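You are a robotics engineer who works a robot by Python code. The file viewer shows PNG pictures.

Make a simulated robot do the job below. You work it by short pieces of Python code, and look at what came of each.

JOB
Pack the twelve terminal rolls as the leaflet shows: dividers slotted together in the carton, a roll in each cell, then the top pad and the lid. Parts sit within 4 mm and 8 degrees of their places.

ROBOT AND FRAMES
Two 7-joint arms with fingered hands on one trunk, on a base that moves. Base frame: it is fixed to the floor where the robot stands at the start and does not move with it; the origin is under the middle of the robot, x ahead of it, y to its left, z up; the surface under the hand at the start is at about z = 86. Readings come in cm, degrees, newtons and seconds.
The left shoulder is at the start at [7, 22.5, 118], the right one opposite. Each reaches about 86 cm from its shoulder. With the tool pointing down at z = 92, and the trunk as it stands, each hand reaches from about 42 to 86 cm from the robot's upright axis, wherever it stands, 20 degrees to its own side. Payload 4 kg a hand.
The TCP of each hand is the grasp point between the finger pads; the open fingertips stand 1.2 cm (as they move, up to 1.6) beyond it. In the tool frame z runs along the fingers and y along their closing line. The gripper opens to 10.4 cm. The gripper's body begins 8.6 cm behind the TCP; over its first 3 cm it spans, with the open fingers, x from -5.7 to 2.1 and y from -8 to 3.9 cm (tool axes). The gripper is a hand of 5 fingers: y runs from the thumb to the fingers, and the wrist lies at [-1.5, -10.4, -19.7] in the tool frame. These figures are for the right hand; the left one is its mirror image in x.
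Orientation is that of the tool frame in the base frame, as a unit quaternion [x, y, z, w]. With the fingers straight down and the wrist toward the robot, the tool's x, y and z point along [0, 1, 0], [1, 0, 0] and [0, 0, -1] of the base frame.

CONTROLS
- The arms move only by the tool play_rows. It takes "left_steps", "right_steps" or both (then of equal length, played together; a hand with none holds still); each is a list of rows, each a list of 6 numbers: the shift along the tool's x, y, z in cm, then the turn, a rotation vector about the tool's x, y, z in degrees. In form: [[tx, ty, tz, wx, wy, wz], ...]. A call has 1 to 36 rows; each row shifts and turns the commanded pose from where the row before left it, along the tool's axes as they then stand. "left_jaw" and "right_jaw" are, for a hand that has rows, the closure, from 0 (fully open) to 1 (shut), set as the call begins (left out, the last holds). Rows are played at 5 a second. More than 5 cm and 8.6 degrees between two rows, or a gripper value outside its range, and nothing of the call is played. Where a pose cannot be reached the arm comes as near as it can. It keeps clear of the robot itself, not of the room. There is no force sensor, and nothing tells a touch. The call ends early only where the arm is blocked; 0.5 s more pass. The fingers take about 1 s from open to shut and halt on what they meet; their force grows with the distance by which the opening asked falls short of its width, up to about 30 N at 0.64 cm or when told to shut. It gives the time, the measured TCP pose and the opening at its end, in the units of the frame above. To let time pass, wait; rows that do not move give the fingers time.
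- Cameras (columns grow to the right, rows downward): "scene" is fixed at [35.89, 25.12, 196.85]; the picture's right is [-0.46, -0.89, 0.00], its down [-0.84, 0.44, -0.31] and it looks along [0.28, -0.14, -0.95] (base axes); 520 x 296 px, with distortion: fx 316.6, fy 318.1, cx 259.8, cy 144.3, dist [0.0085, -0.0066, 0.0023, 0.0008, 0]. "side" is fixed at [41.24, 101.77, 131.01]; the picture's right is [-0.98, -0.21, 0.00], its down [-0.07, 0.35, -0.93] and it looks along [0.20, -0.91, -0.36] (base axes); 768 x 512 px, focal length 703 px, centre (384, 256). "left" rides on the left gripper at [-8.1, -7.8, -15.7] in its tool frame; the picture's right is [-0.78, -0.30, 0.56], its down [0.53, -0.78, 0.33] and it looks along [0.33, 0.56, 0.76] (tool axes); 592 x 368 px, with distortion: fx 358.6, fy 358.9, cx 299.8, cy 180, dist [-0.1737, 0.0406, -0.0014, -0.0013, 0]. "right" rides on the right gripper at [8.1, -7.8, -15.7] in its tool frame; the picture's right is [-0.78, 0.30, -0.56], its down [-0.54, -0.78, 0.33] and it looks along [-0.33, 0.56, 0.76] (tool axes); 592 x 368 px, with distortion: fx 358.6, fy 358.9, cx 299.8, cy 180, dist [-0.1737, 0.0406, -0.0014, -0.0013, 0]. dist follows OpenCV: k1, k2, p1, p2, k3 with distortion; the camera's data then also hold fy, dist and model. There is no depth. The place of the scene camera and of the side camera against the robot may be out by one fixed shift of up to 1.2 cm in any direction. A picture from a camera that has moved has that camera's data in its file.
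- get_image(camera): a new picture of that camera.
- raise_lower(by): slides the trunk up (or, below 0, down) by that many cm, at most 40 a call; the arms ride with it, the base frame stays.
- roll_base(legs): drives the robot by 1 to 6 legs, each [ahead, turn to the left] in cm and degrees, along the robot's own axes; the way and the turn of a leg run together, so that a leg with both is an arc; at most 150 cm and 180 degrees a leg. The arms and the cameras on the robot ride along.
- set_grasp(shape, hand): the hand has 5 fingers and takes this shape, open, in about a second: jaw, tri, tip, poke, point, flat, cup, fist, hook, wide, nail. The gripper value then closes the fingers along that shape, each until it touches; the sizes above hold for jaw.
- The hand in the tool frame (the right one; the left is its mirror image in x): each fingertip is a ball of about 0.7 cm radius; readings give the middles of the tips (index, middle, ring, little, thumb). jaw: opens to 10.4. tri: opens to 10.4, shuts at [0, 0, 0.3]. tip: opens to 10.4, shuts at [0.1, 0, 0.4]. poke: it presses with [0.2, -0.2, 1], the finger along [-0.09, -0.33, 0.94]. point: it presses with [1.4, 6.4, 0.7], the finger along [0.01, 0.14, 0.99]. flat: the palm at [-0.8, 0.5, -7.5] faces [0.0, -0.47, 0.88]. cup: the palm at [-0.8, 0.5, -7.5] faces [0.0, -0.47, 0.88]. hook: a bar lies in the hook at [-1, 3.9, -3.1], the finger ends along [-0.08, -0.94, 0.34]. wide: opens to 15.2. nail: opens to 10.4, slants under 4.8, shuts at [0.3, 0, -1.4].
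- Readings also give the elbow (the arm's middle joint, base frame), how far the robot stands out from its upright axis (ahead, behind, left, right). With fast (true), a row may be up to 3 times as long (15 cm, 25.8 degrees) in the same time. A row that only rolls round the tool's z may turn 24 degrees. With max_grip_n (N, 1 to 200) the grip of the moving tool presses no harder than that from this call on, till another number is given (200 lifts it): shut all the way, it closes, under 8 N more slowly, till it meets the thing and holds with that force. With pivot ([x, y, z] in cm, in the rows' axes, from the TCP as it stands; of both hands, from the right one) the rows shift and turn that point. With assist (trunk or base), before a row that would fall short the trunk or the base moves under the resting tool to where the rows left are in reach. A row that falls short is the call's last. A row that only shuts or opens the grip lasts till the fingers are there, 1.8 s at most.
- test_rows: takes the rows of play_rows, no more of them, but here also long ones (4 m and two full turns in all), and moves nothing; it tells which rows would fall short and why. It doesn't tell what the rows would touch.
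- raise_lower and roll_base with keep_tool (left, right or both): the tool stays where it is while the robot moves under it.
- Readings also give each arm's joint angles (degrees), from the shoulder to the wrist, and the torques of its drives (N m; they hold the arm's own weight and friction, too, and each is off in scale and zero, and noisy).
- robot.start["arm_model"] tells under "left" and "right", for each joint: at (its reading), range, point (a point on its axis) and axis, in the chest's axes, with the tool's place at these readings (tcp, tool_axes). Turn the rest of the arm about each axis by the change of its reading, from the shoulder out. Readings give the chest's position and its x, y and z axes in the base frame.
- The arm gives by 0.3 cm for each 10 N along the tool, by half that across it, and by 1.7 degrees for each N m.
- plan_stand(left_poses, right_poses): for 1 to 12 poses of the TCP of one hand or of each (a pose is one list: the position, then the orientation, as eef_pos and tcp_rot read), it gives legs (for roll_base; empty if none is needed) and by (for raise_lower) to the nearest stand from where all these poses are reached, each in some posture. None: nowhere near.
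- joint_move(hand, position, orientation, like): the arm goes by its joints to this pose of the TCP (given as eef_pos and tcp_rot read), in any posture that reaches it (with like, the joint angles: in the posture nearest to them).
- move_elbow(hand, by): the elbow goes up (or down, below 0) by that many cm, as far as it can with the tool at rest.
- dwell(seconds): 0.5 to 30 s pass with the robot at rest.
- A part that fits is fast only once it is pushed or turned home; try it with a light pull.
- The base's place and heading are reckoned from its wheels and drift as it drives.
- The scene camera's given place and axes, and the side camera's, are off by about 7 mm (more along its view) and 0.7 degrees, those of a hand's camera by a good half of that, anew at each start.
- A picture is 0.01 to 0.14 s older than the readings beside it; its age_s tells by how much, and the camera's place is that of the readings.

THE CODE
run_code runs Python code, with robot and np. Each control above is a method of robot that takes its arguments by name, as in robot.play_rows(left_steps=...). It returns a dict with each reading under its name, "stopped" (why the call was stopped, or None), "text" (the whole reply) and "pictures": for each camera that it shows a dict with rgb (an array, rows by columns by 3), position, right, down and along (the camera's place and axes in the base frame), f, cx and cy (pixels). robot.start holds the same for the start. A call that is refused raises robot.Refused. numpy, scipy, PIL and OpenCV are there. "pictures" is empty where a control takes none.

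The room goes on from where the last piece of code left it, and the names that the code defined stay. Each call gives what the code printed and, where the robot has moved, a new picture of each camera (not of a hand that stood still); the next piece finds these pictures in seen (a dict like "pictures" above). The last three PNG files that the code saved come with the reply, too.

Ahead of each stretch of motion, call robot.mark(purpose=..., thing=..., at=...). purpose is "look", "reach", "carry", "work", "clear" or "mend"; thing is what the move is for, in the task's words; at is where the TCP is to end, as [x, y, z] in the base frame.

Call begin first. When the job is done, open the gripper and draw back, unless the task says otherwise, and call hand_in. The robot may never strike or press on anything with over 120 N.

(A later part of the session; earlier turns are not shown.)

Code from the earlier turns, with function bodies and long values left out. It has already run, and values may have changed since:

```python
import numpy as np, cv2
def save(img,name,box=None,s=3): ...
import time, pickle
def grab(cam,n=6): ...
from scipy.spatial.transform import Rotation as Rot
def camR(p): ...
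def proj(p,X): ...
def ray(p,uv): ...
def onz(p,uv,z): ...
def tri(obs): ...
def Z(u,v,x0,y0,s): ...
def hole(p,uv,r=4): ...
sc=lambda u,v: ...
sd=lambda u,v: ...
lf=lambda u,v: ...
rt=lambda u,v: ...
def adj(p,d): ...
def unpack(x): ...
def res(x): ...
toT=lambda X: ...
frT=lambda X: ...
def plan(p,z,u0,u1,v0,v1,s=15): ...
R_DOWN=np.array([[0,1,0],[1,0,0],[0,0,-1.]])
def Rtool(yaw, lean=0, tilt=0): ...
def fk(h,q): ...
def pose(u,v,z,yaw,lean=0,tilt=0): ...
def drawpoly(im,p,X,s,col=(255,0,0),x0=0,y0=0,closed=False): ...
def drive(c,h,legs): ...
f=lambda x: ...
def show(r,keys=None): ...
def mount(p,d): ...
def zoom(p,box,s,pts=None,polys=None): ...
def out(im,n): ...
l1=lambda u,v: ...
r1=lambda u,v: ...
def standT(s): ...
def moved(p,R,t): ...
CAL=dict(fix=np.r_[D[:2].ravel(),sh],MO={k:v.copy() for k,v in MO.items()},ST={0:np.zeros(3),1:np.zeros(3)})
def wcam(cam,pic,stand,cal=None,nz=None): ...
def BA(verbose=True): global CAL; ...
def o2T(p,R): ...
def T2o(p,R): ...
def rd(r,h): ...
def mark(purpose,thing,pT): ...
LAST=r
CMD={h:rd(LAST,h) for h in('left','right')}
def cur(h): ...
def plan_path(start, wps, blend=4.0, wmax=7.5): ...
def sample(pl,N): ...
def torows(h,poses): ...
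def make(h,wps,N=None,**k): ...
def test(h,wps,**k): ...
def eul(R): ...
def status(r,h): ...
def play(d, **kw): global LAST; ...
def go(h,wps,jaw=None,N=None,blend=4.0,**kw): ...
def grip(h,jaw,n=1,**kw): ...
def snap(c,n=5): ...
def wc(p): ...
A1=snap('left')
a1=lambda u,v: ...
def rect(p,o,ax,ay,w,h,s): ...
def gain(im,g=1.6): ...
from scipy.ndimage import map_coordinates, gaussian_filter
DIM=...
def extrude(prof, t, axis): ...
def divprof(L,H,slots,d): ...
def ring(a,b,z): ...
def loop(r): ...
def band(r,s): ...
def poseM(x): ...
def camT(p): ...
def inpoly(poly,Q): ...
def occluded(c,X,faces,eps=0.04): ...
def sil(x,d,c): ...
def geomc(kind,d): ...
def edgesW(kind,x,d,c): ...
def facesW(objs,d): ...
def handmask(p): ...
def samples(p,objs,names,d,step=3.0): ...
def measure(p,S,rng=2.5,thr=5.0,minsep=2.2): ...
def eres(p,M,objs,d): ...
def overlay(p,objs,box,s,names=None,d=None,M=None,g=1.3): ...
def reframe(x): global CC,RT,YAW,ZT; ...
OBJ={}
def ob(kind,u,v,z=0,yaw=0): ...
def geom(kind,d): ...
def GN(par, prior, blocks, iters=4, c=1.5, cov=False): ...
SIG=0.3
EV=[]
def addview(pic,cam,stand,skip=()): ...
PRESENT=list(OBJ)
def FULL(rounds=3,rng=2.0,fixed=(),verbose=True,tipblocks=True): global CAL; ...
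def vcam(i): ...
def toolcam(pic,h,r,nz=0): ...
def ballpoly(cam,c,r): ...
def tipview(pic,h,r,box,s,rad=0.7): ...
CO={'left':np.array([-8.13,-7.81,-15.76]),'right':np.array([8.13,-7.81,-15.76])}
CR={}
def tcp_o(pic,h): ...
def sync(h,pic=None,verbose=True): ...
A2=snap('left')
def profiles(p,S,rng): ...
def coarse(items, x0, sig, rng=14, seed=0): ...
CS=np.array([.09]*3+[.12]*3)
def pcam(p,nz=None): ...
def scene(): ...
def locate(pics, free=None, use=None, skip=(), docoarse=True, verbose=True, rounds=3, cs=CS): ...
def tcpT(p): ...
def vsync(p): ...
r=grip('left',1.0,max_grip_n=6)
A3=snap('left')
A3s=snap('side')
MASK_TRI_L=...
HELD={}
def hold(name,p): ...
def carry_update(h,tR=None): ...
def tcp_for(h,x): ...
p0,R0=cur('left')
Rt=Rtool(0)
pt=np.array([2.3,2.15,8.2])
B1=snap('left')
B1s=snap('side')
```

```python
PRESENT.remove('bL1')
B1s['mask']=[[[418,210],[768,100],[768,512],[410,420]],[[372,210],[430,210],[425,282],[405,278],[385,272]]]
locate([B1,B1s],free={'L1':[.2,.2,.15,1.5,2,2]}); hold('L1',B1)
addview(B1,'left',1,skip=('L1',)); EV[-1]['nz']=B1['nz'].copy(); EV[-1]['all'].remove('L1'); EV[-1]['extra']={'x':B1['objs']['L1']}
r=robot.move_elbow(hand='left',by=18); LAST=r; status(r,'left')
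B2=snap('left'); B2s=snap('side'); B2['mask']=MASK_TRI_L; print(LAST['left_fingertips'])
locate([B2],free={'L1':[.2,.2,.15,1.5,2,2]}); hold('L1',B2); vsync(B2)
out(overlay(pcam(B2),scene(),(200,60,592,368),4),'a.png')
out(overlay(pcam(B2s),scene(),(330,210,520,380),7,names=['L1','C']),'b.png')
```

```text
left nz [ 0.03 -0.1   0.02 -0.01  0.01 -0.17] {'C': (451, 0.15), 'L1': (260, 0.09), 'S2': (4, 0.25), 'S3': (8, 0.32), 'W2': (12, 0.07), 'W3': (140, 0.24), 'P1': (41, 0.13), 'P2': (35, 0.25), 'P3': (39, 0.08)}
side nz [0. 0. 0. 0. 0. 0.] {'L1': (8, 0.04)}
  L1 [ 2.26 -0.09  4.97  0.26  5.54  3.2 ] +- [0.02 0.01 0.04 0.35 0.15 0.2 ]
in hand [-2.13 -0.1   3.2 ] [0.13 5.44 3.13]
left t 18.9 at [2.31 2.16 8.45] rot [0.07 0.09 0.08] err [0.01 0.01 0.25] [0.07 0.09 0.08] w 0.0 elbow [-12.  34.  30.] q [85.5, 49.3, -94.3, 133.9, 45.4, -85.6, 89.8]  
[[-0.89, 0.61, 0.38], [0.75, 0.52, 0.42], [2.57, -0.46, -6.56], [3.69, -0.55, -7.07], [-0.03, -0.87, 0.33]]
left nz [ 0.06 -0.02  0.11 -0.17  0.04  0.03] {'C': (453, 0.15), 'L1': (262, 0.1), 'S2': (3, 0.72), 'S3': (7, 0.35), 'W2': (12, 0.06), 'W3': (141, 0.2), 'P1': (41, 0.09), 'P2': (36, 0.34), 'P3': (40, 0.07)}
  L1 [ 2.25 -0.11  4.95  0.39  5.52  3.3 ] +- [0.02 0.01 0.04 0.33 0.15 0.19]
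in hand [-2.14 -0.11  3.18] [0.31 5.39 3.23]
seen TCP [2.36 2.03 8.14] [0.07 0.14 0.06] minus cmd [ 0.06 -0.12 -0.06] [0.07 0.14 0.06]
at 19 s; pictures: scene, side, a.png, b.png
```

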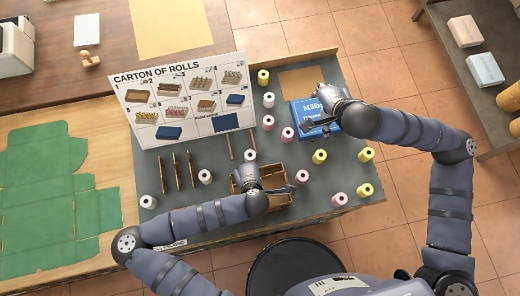

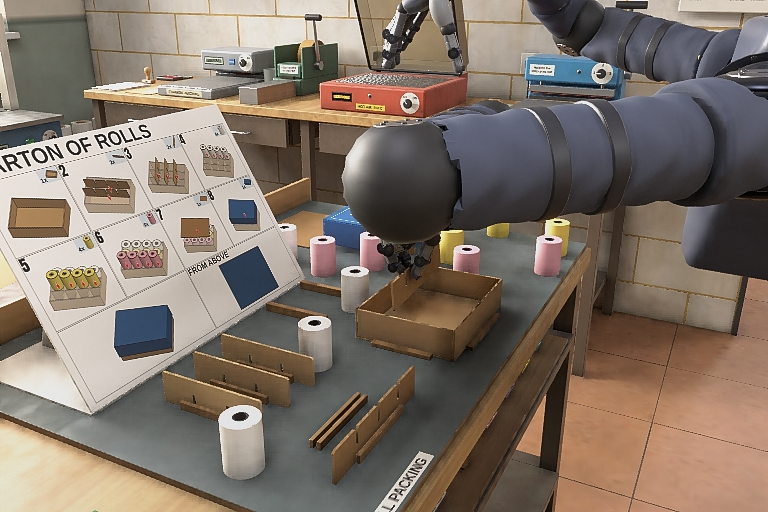

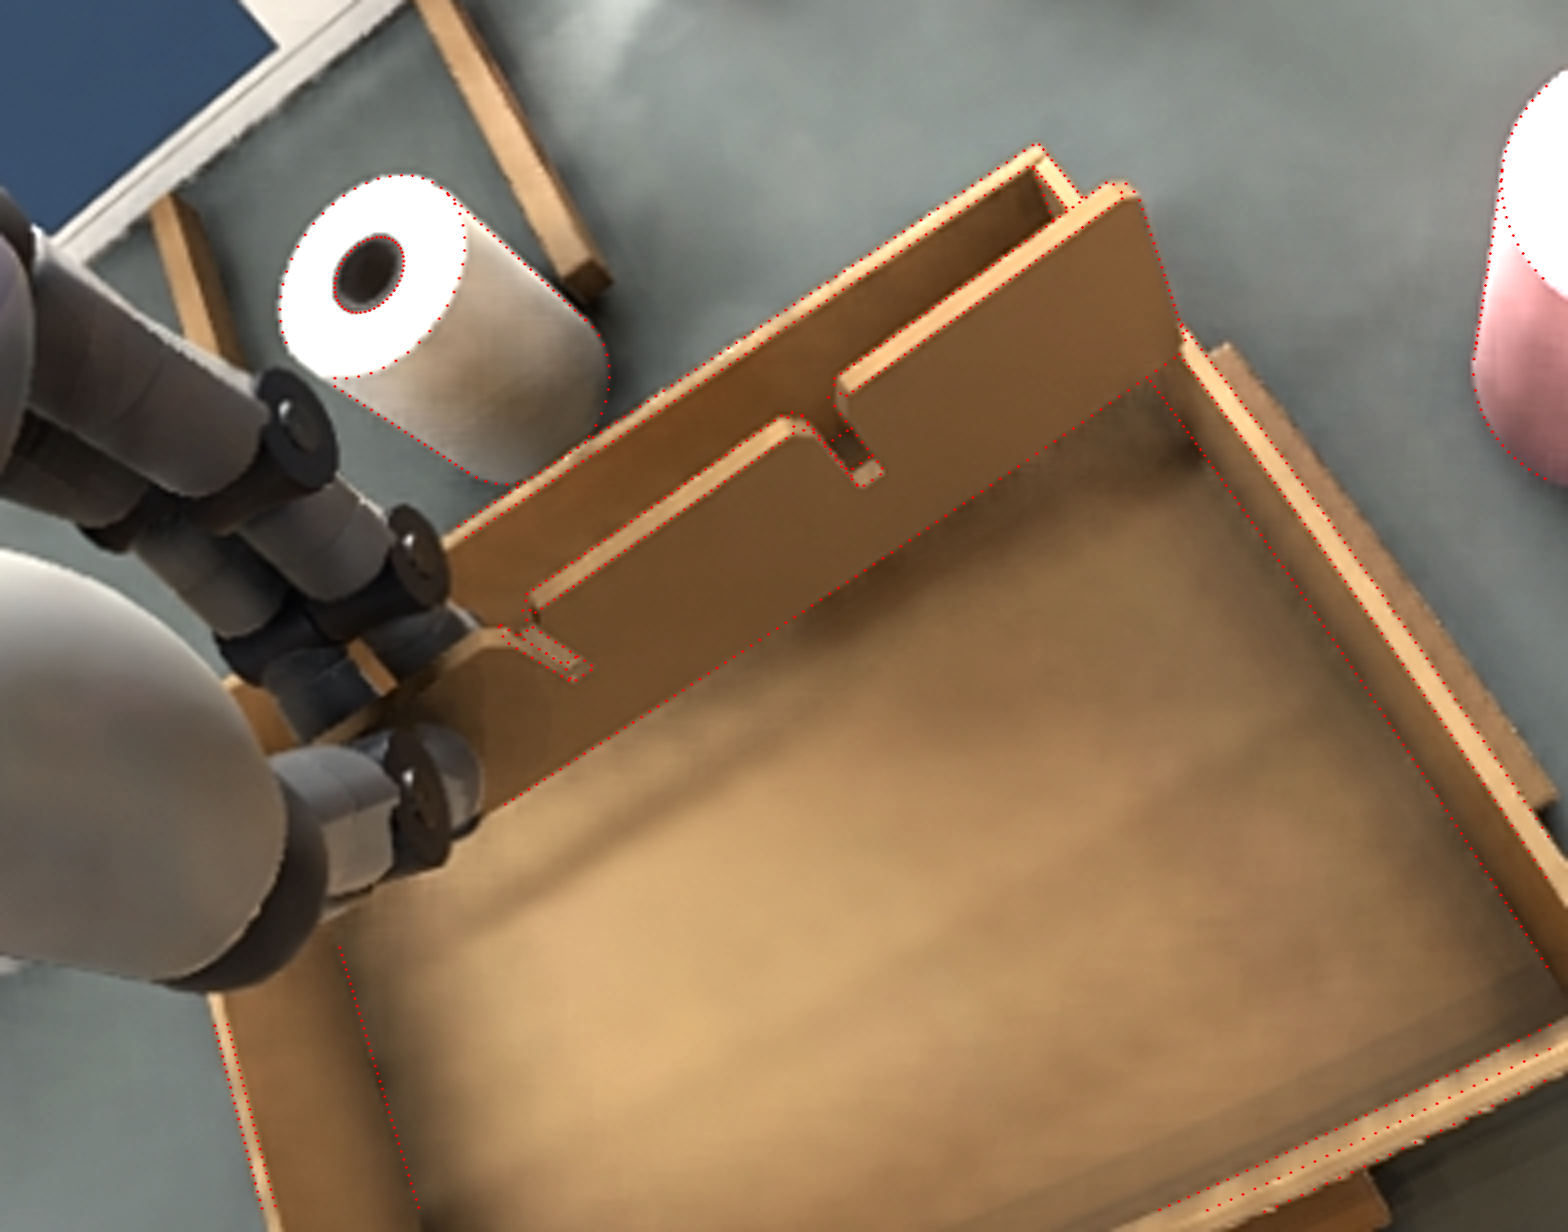

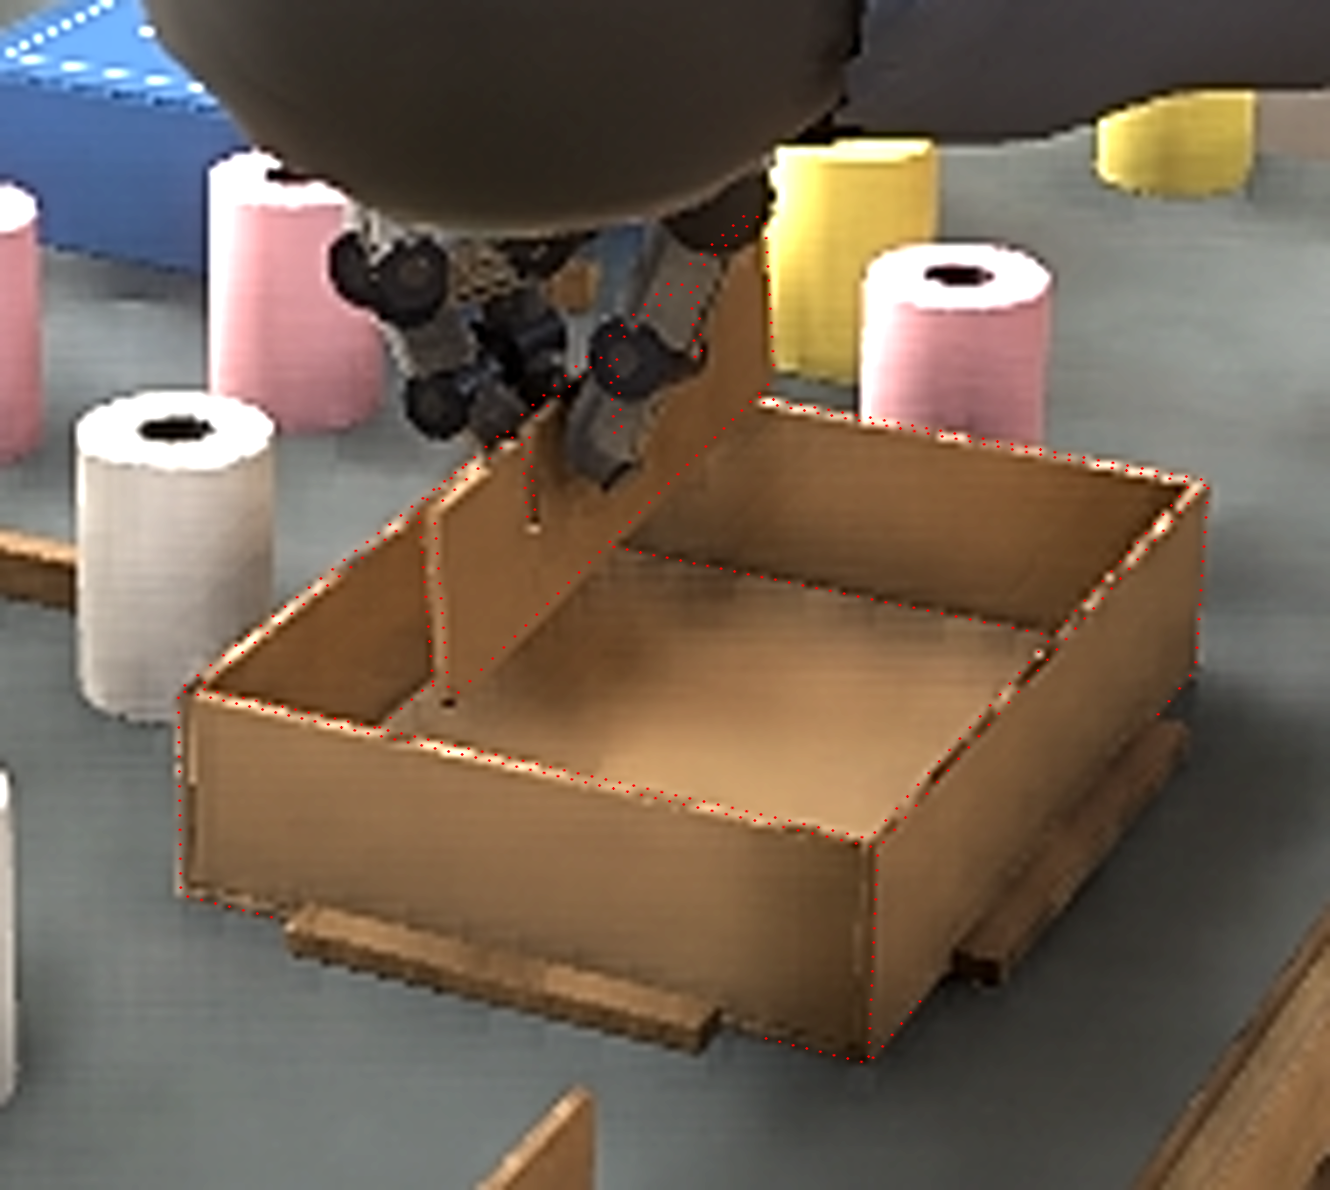

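```python
def retire(name,pose=None):
    n=name+'o'
    while n in OBJ: n+='o'
    OBJ[n]=pose or (OBJ[name][0],OBJ[name][1].copy())
    for v in EV:
        for key in('all','names'): v[key]=[n if k==name else k for k in v[key]]
retire('L1',A2['objs']['L1'])
def keep(p,moving=()):
    # add a located hand picture to the calibration set; moving things only hide others
    v=dict(pic=p,cam=p['cam'],stand=p['stand'],all=[k for k in p['objs'] if k not in moving],nz=p['nz'].copy())
    v['names']=[k for k in v['all'] if k[0]!='b']
    for k in moving:
        n='bx%d'%len(OBJ); OBJ[n]=p['objs'][k]; v['all'].append(n)
    EV.append(v)
EV.pop(); keep(B1,['L1']); keep(B2,['L1'])
t0=time.time(); FULL(rounds=2,rng=1.5); print(time.time()-t0)
B2['nz']=EV[-1]['nz'].copy(); B2s['mask']=[[[340,120],[768,80],[768,270],[440,250],[425,282],[405,278],[385,275]]]
locate([B2,B2s],free={'L1':[.09,.09,.09,1,1,1]},docoarse=False); hold('L1',B2); vsync(B2)
out(overlay(pcam(B2),scene(),(440,80,592,368),6),'a.png')
```

```text
0 scene 1367 med 0.18 [0. 0. 0. 0. 0. 0.]
1 side 1704 med 0.16 [0. 0. 0. 0. 0. 0.]
2 left 607 med 0.11 [-0.03  0.03 -0.04  0.02 -0.03  0.01]
3 right 1323 med 0.12 [ 0.01 -0.    0.05 -0.01  0.03  0.02]
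4 left 807 med 0.09 [-0.02  0.04 -0.01 -0.04 -0.02 -0.01]
5 right 1227 med 0.14 [-0.    0.01 -0.05 -0.01 -0.03 -0.  ]
6 left 831 med 0.11 [0.03 0.   0.01 0.02 0.03 0.03]
7 left 834 med 0.1 [-0.04 -0.07 -0.    0.03  0.   -0.  ]
8 left 650 med 0.14 [ 0.01 -0.05 -0.02  0.04  0.   -0.1 ]
9 left 642 med 0.13 [ 0.04  0.06  0.06 -0.08  0.04  0.06]
L [ 0.    0.18  0.18 -0.29  0.45 -0.26] [0.16 0.15 0.17 0.06 0.05 0.07] 
R [ 0.22  0.11 -0.16 -0.53 -0.12  0.42] [0.16 0.15 0.17 0.08 0.08 0.08] 
ST {0: array([0., 0., 0.]), 1: array([-0.03,  0.5 ,  0.32])} ZT 86.909 [0.19]
{'Ll': 17.894, 'Ls': 13.27, 'H': 3.755, 't': 0.296, 'pitch': 4.587, 'sw': 0.409, 'ch': 0.14, 'cu': 13.991, 'cv': 18.536, 'cH': 4.271, 'cw': 0.268, 'cf': 0.225, 'rR': 2.005, 'rH': 5.647, 'rh': 0.754, 'lu': 14.612, 'lv': 19.125, 'lH': 4.506, 'pu': 12.851, 'pv': 17.517, 'pt': 0.225}
16.63913583755493
left nz [ 0.04  0.05  0.07 -0.09  0.04  0.07] {'C': (454, 0.11), 'L1': (260, 0.08), 'S2': (3, 0.91), 'S3': (7, 0.47), 'W2': (12, 0.07), 'W3': (140, 0.2), 'P1': (41, 0.08), 'P2': (36, 0.24), 'P3': (40, 0.08)}
side nz [0. 0. 0. 0. 0. 0.] {'L1': (22, 0.85)}
  L1 [ 2.25 -0.1   4.91  0.02  5.63  3.15] +- [0.02 0.01 0.03 0.3  0.15 0.17]
in hand [-2.17 -0.1   3.24] [-0.05  5.55  3.11]
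seen TCP [2.35 2.07 8.15] [0.07 0.09 0.04] minus cmd [-0.04  0.03  0.03] [-0.   -0.05 -0.07]
at 19 s; pictures: a.png
```

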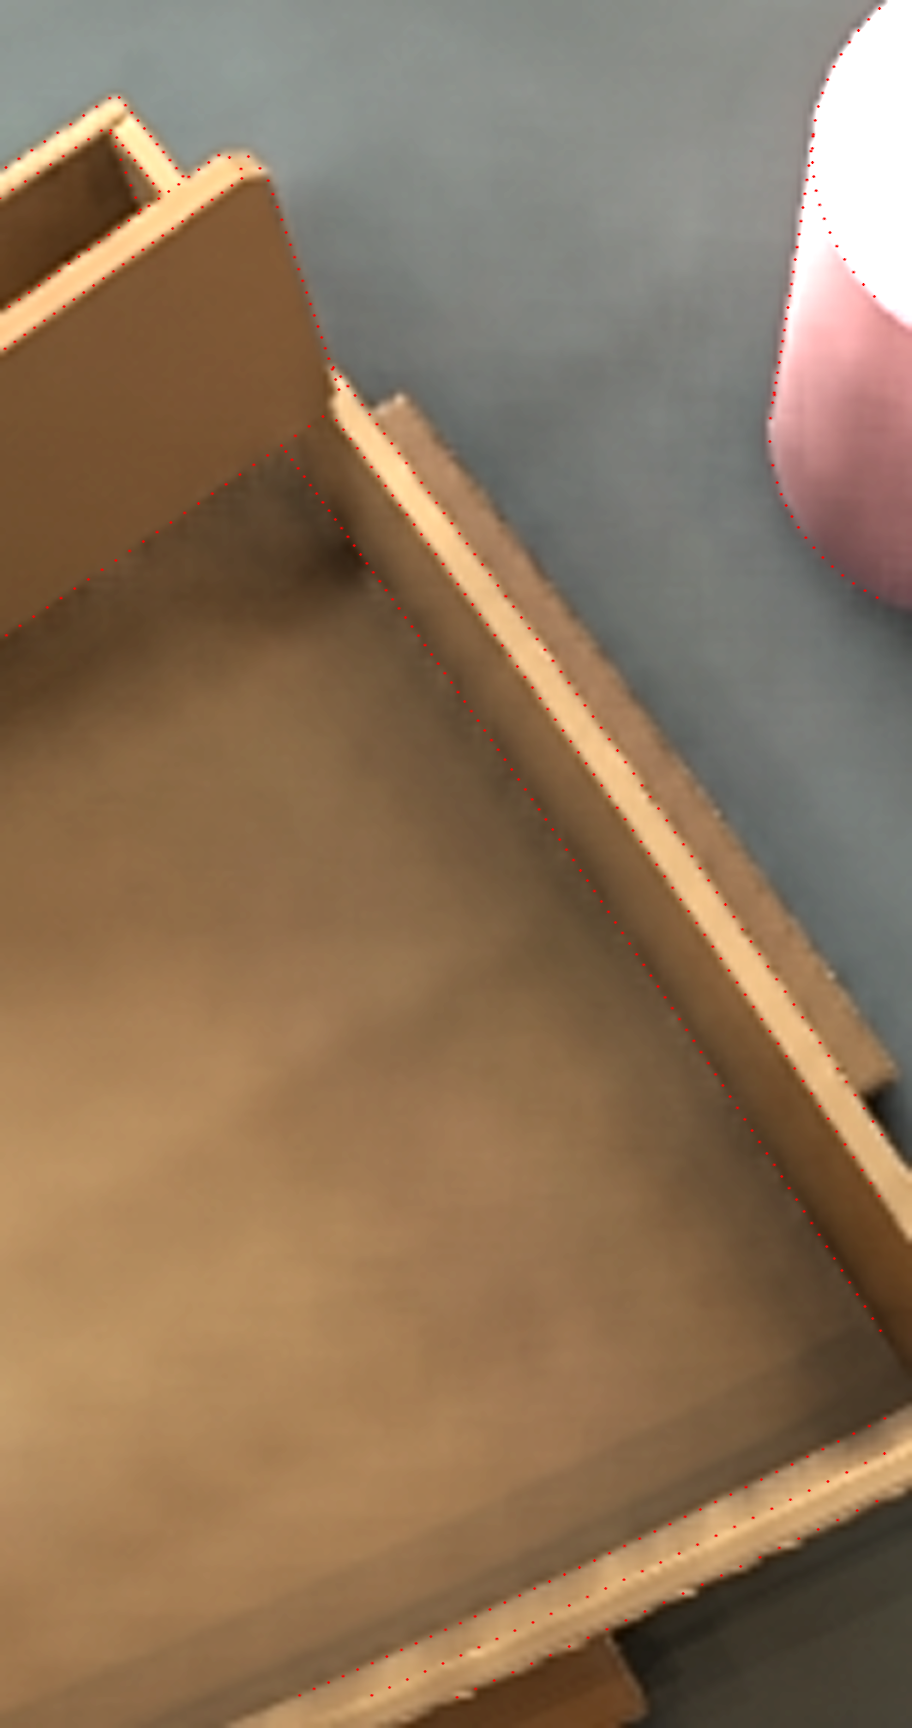

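```python
HP=2.295
pt,Rt=tcp_for('left',[HP,0,4.5,0,0,0]); print(pt,eul(Rt))
go('left',[(pt,Rt,1)],N=4); carry_update('left')
B3=snap('left'); B3s=snap('side'); B3['mask']=MASK_TRI_L; B3s['mask']=B2s['mask']
locate([B3],free={'L1':[.1,.1,.1,.5,.5,.5]}); hold('L1',B3); vsync(B3)
out(overlay(pcam(B3),scene(),(200,60,592,368),4),'a.png')
out(overlay(pcam(B3s),scene(),(330,210,520,380),7,names=['L1','C']),'b.png')
```

```text
[2.2  2.17 7.74] [ 0.2  -5.54 -3.12]
left t 19.9 at [2.21 2.15 7.66] rot [ 0.14 -5.64 -3.23] err [ 0.02 -0.02 -0.08] [-0.06 -0.09 -0.12] w 0.0 elbow [-12.  35.  30.] q [83.1, 51.2, -96.6, 137.3, 35.3, -83.7, 90.2]  
left nz [ 0.03 -0.04  0.04  0.14  0.1   0.05] {'C': (422, 0.13), 'L1': (255, 0.07), 'S2': (5, 0.34), 'S3': (8, 0.25), 'W2': (26, 0.19), 'W3': (129, 0.15), 'P1': (70, 0.13), 'P2': (48, 0.27), 'P3': (50, 0.11), 'lid': (3, 0.34)}
  L1 [ 2.37 -0.08  4.49  0.   -0.23 -0.02] +- [0.02 0.01 0.03 0.25 0.15 0.17]
in hand [-2.16 -0.1   3.22] [0.16 5.57 3.21]
seen TCP [2.27 2.09 7.7 ] [ 0.01 -5.8  -3.24] minus cmd [ 0.08 -0.08 -0.03] [-0.21 -0.24 -0.13]
at 20 s; pictures: scene, left, side, a.png, b.png
```

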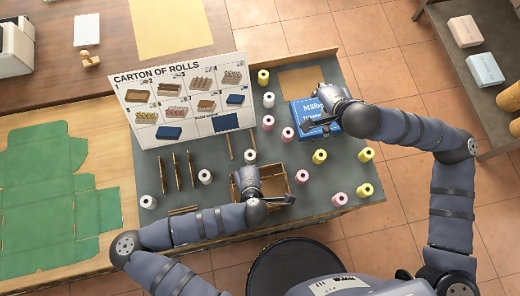

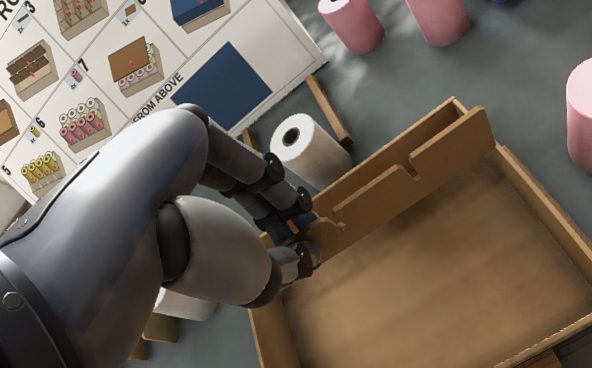

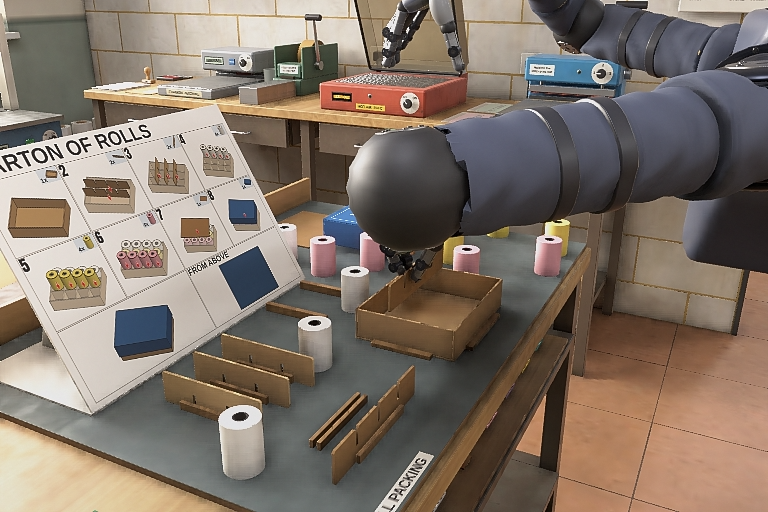

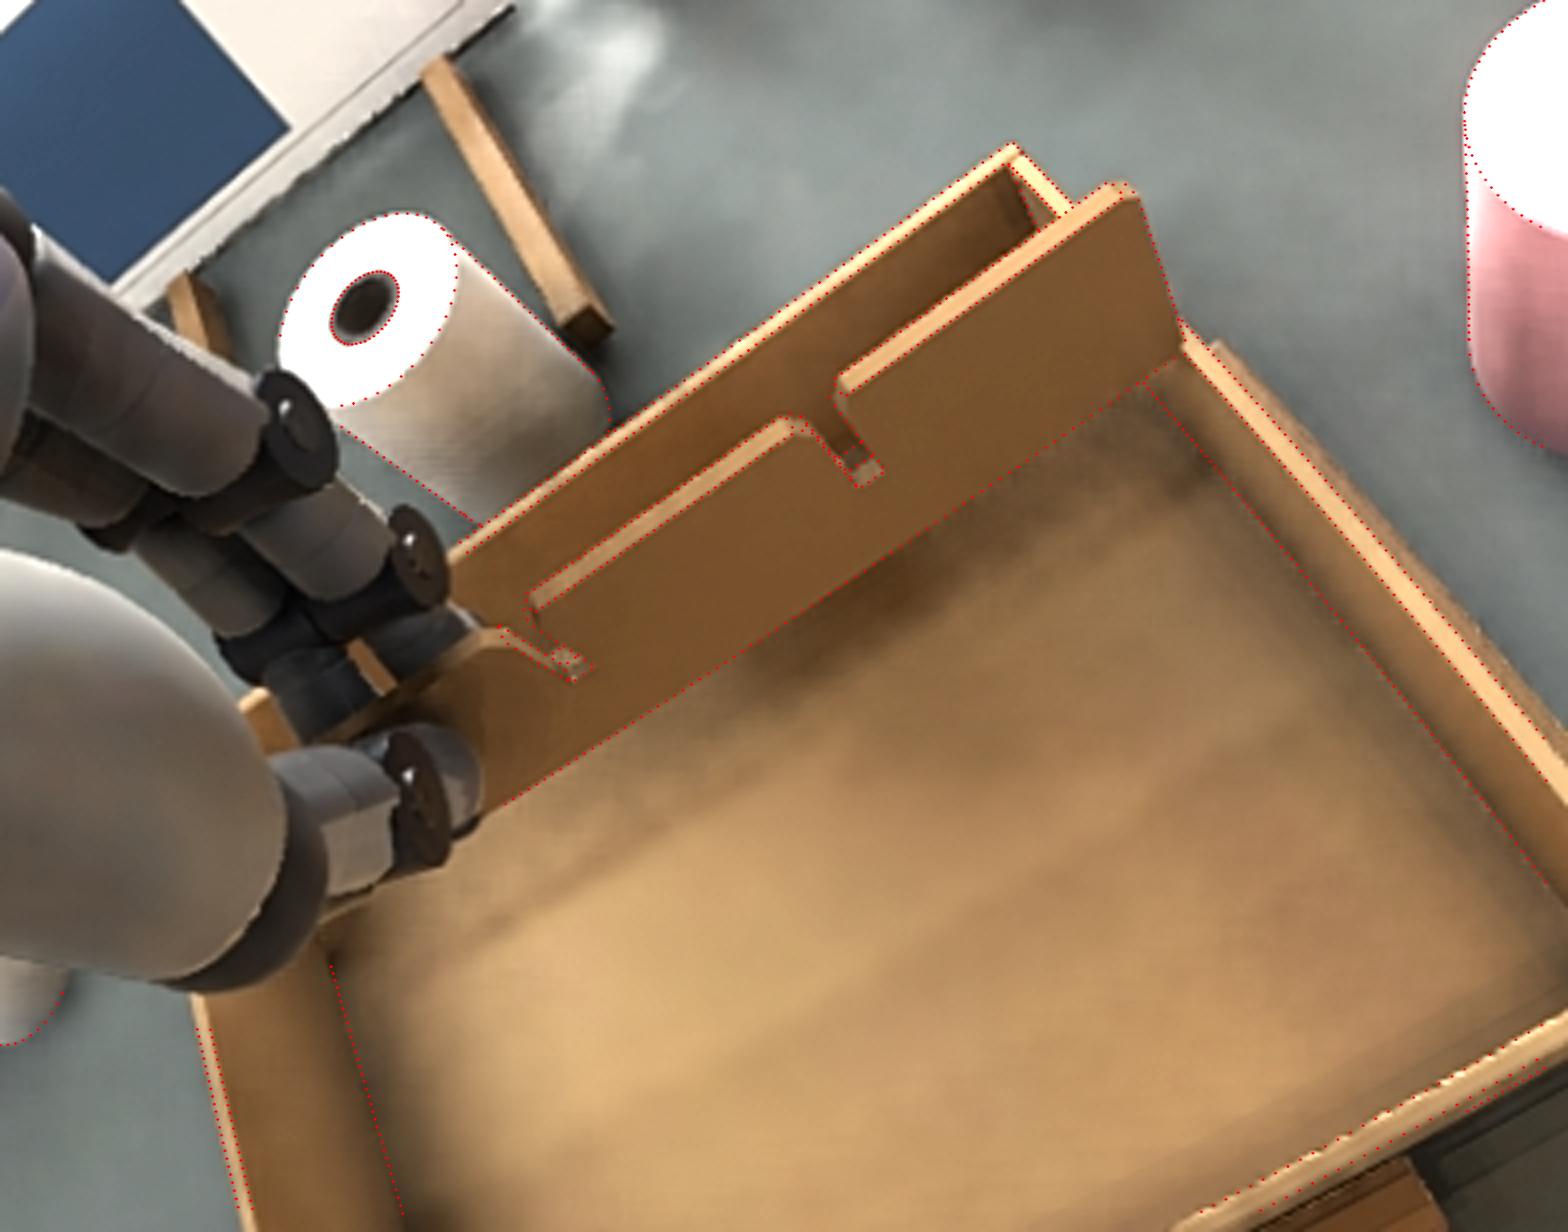

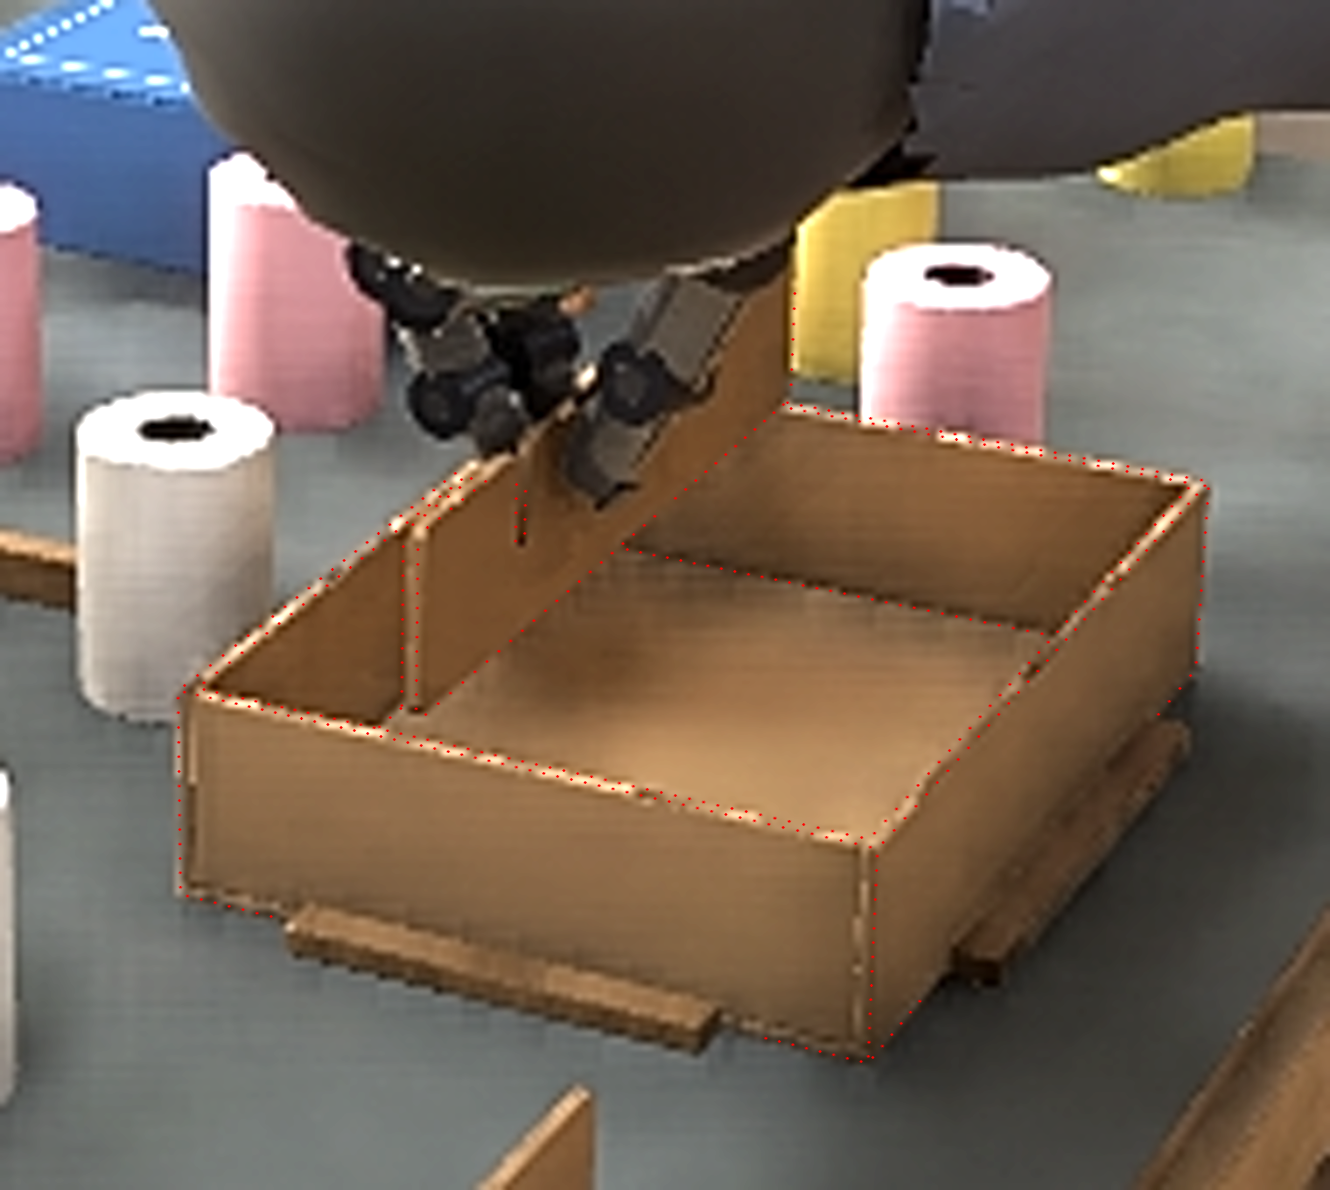

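```python
def place_path(h,xs,vs,N=None,blend=0.2,**kw):
    wps=[tcp_for(h,x)+(v,) for x,v in zip(xs,vs)]; r=go(h,wps,blend=blend,N=N,**kw); carry_update(h); return r
place_path('left',[[HP,0.01,4.4,0,0,0],[HP,0.01,3.8,0,0,0],[HP,0.01,0.45,0,0,0]],[0.15,0.35,0.9],blend=0.05)
B4=snap('left'); B4s=snap('side'); B4['mask']=MASK_TRI_L
locate([B4],free={'L1':[.1,.1,.1,.5,.5,.5]}); hold('L1',B4); vsync(B4)
out(overlay(pcam(B4),scene(),(200,60,592,368),4),'a.png')
out(overlay(pcam(B4s),scene(),(330,210,520,380),7,names=['L1','C']),'b.png')
```

```text
left t 21.8 at [2.05 2.15 4.06] rot [ 0.1  -5.89 -3.16] err [-0.16 -0.03  0.4 ] [ 0.08 -0.33  0.06] w 0.0 elbow [-13.  34.  27.] q [77.5, 50.9, -99.3, 135.2, 27.5, -81.4, 91.6]  
left nz [ 0.04  0.02  0.02  0.01 -0.05 -0.15] {'C': (459, 0.18), 'L1': (61, 0.49), 'W2': (11, 0.4), 'W3': (125, 0.22), 'P1': (31, 0.15), 'P2': (15, 0.45), 'P3': (60, 0.36)}
  L1 [ 2.2  -0.04  0.34 -0.12 -0.21  0.56] +- [0.04 0.02 0.06 0.38 0.35 0.26]
in hand [-2.23 -0.21  3.55] [0.   5.79 3.67]
seen TCP [2.16 2.19 3.89] [ 0.07 -6.   -3.11] minus cmd [-0.05  0.01  0.22] [ 0.06 -0.44  0.11]
at 22 s; pictures: scene, left, side, a.png, b.png
```

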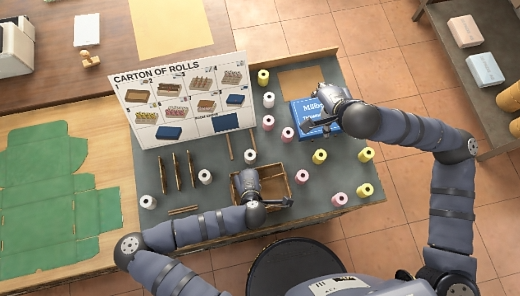

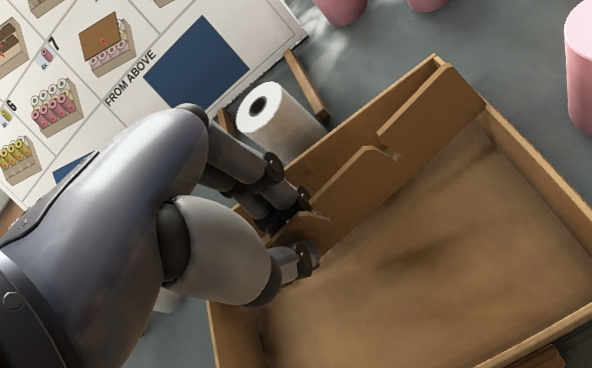

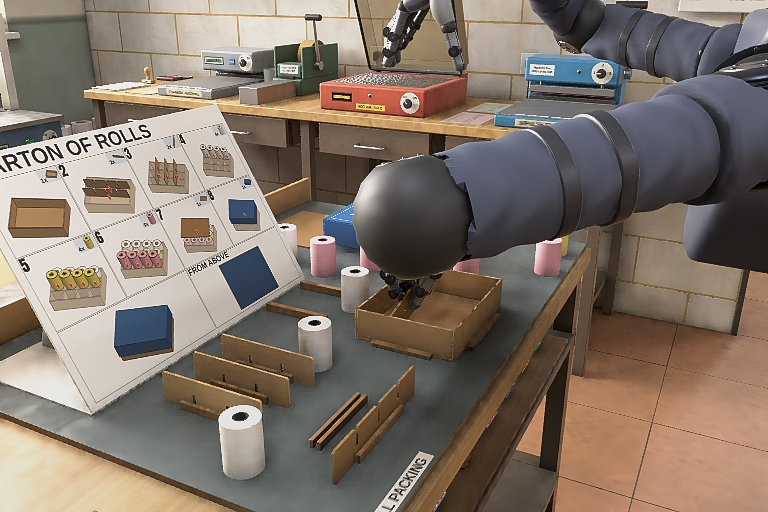

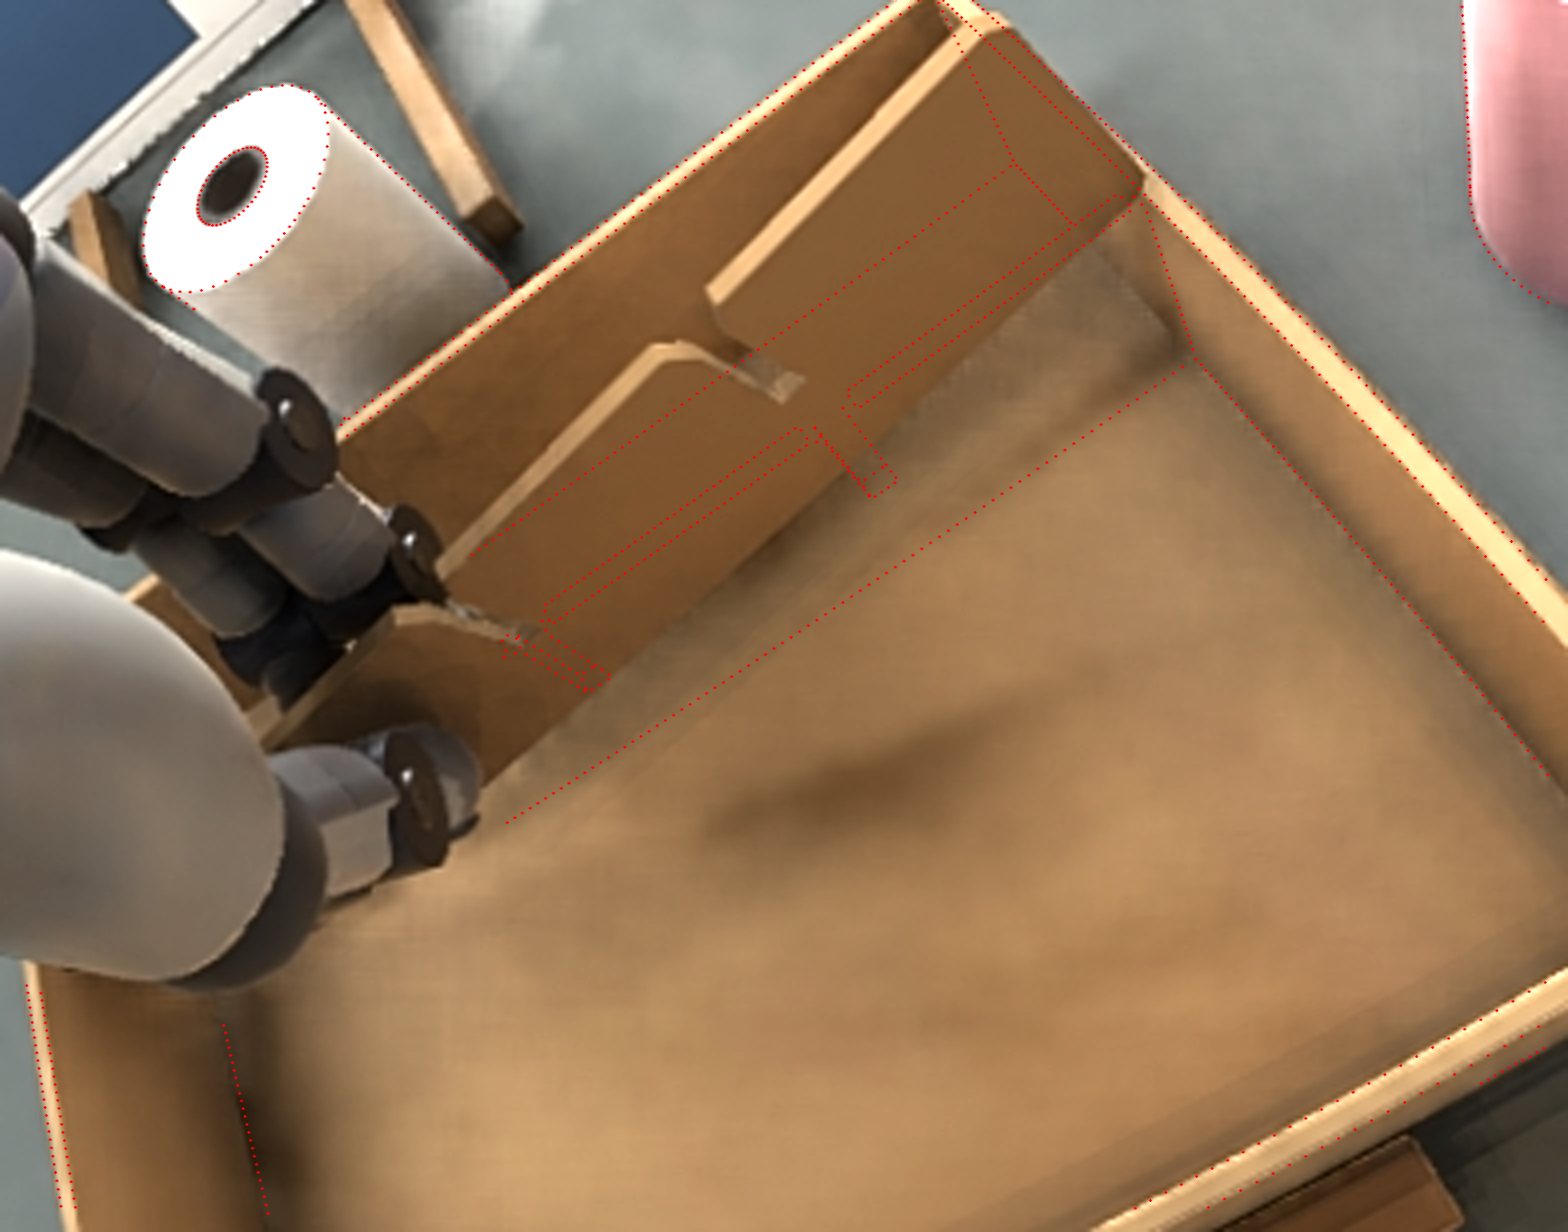

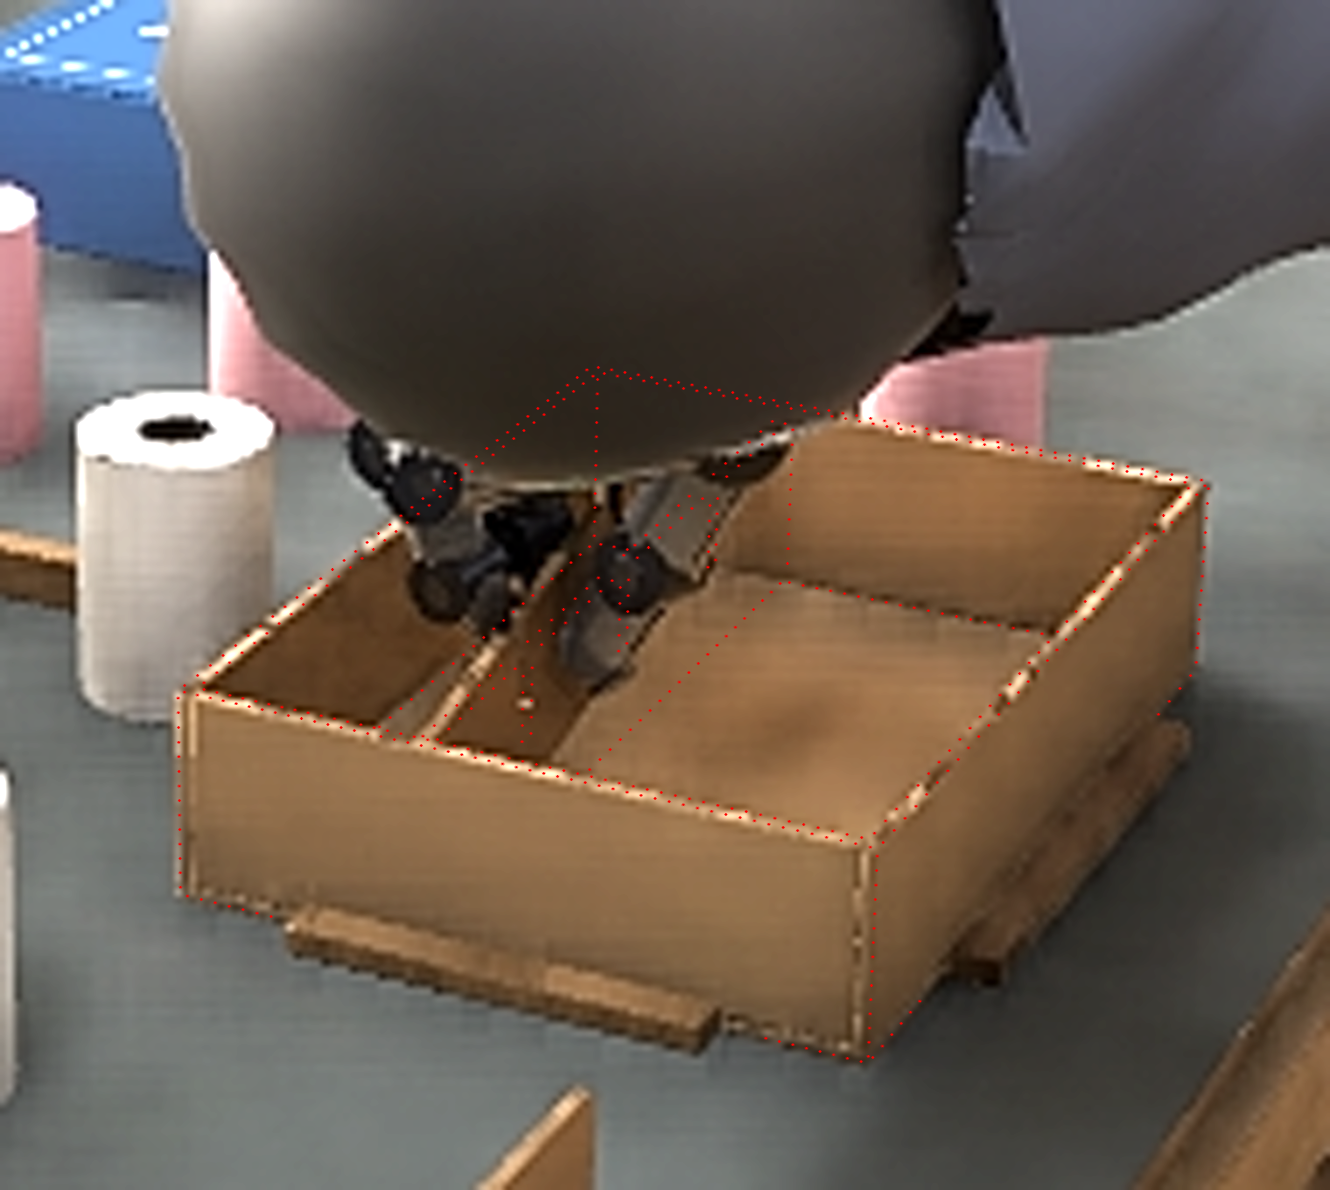

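```python
OBJ['L1']=('L',np.array([2.3,0,2.2,-12.,0,0])); B4.pop('nz')
locate([B4],free={'L1':[.25,.4,.34,3,2,2]}); locate([B4],free={'L1':[.2,.2,.2,2,2,2]}); hold('L1',B4); vsync(B4); print(LAST['left_fingertips'])
def corners(name,pts): R,t=poseM(OBJ[name][1]); return np.array(pts)@R.T+t
hl=DIM['Ll']/2; print(corners('L1',[[0,-hl,0],[0,-hl,DIM['H']],[0,hl,0],[0,hl,DIM['H']]]))
out(overlay(pcam(B4),scene(),(200,40,592,368),4),'a.png')
out(np.hstack([overlay(pcam(B4),scene(),(450,70,520,140),10,g=1.8),gain(zoom(B4,(450,70,520,140),10),1.8)]),'b.png')
out(np.hstack([overlay(pcam(B3),B3['objs'],(460,110,530,180),10,g=1.8),gain(zoom(B3,(460,110,530,180),10),1.8)]),'c.png')
```

```text
left nz [ 0.04  0.02  0.02  0.01 -0.05 -0.15] {'C': (439, 0.17), 'L1': (264, 0.07), 'W2': (11, 0.4), 'W3': (125, 0.22), 'P1': (31, 0.13), 'P2': (15, 0.46), 'P3': (60, 0.37)}
  L1 [  2.19  -0.43   2.25 -12.8    0.86   0.61] +- [0.02 0.02 0.03 0.32 0.18 0.26]
left nz [ 0.04  0.02  0.02  0.01 -0.05 -0.15] {'C': (439, 0.17), 'L1': (266, 0.07), 'W2': (11, 0.4), 'W3': (124, 0.22), 'P1': (31, 0.13), 'P2': (16, 0.47), 'P3': (60, 0.36)}
  L1 [  2.19  -0.44   2.25 -12.84   0.86   0.59] +- [0.02 0.02 0.03 0.29 0.17 0.24]
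in hand [-2.62  0.01  1.64] [-12.72   6.49   4.35]
seen TCP [2.16 2.19 3.89] [ 0.07 -6.01 -3.11] minus cmd [-0. -0. -0.] [-0. -0.  0.]
[[-0.89, 0.61, 0.38], [0.75, 0.52, 0.42], [2.57, -0.46, -6.56], [3.69, -0.55, -7.07], [-0.03, -0.87, 0.33]]
[[ 2.3  -9.16  4.24]
 [ 2.35 -8.32  7.9 ]
 [ 2.09  8.29  0.27]
 [ 2.14  9.12  3.93]]
at 22 s; pictures: a.png, b.png, c.png
```

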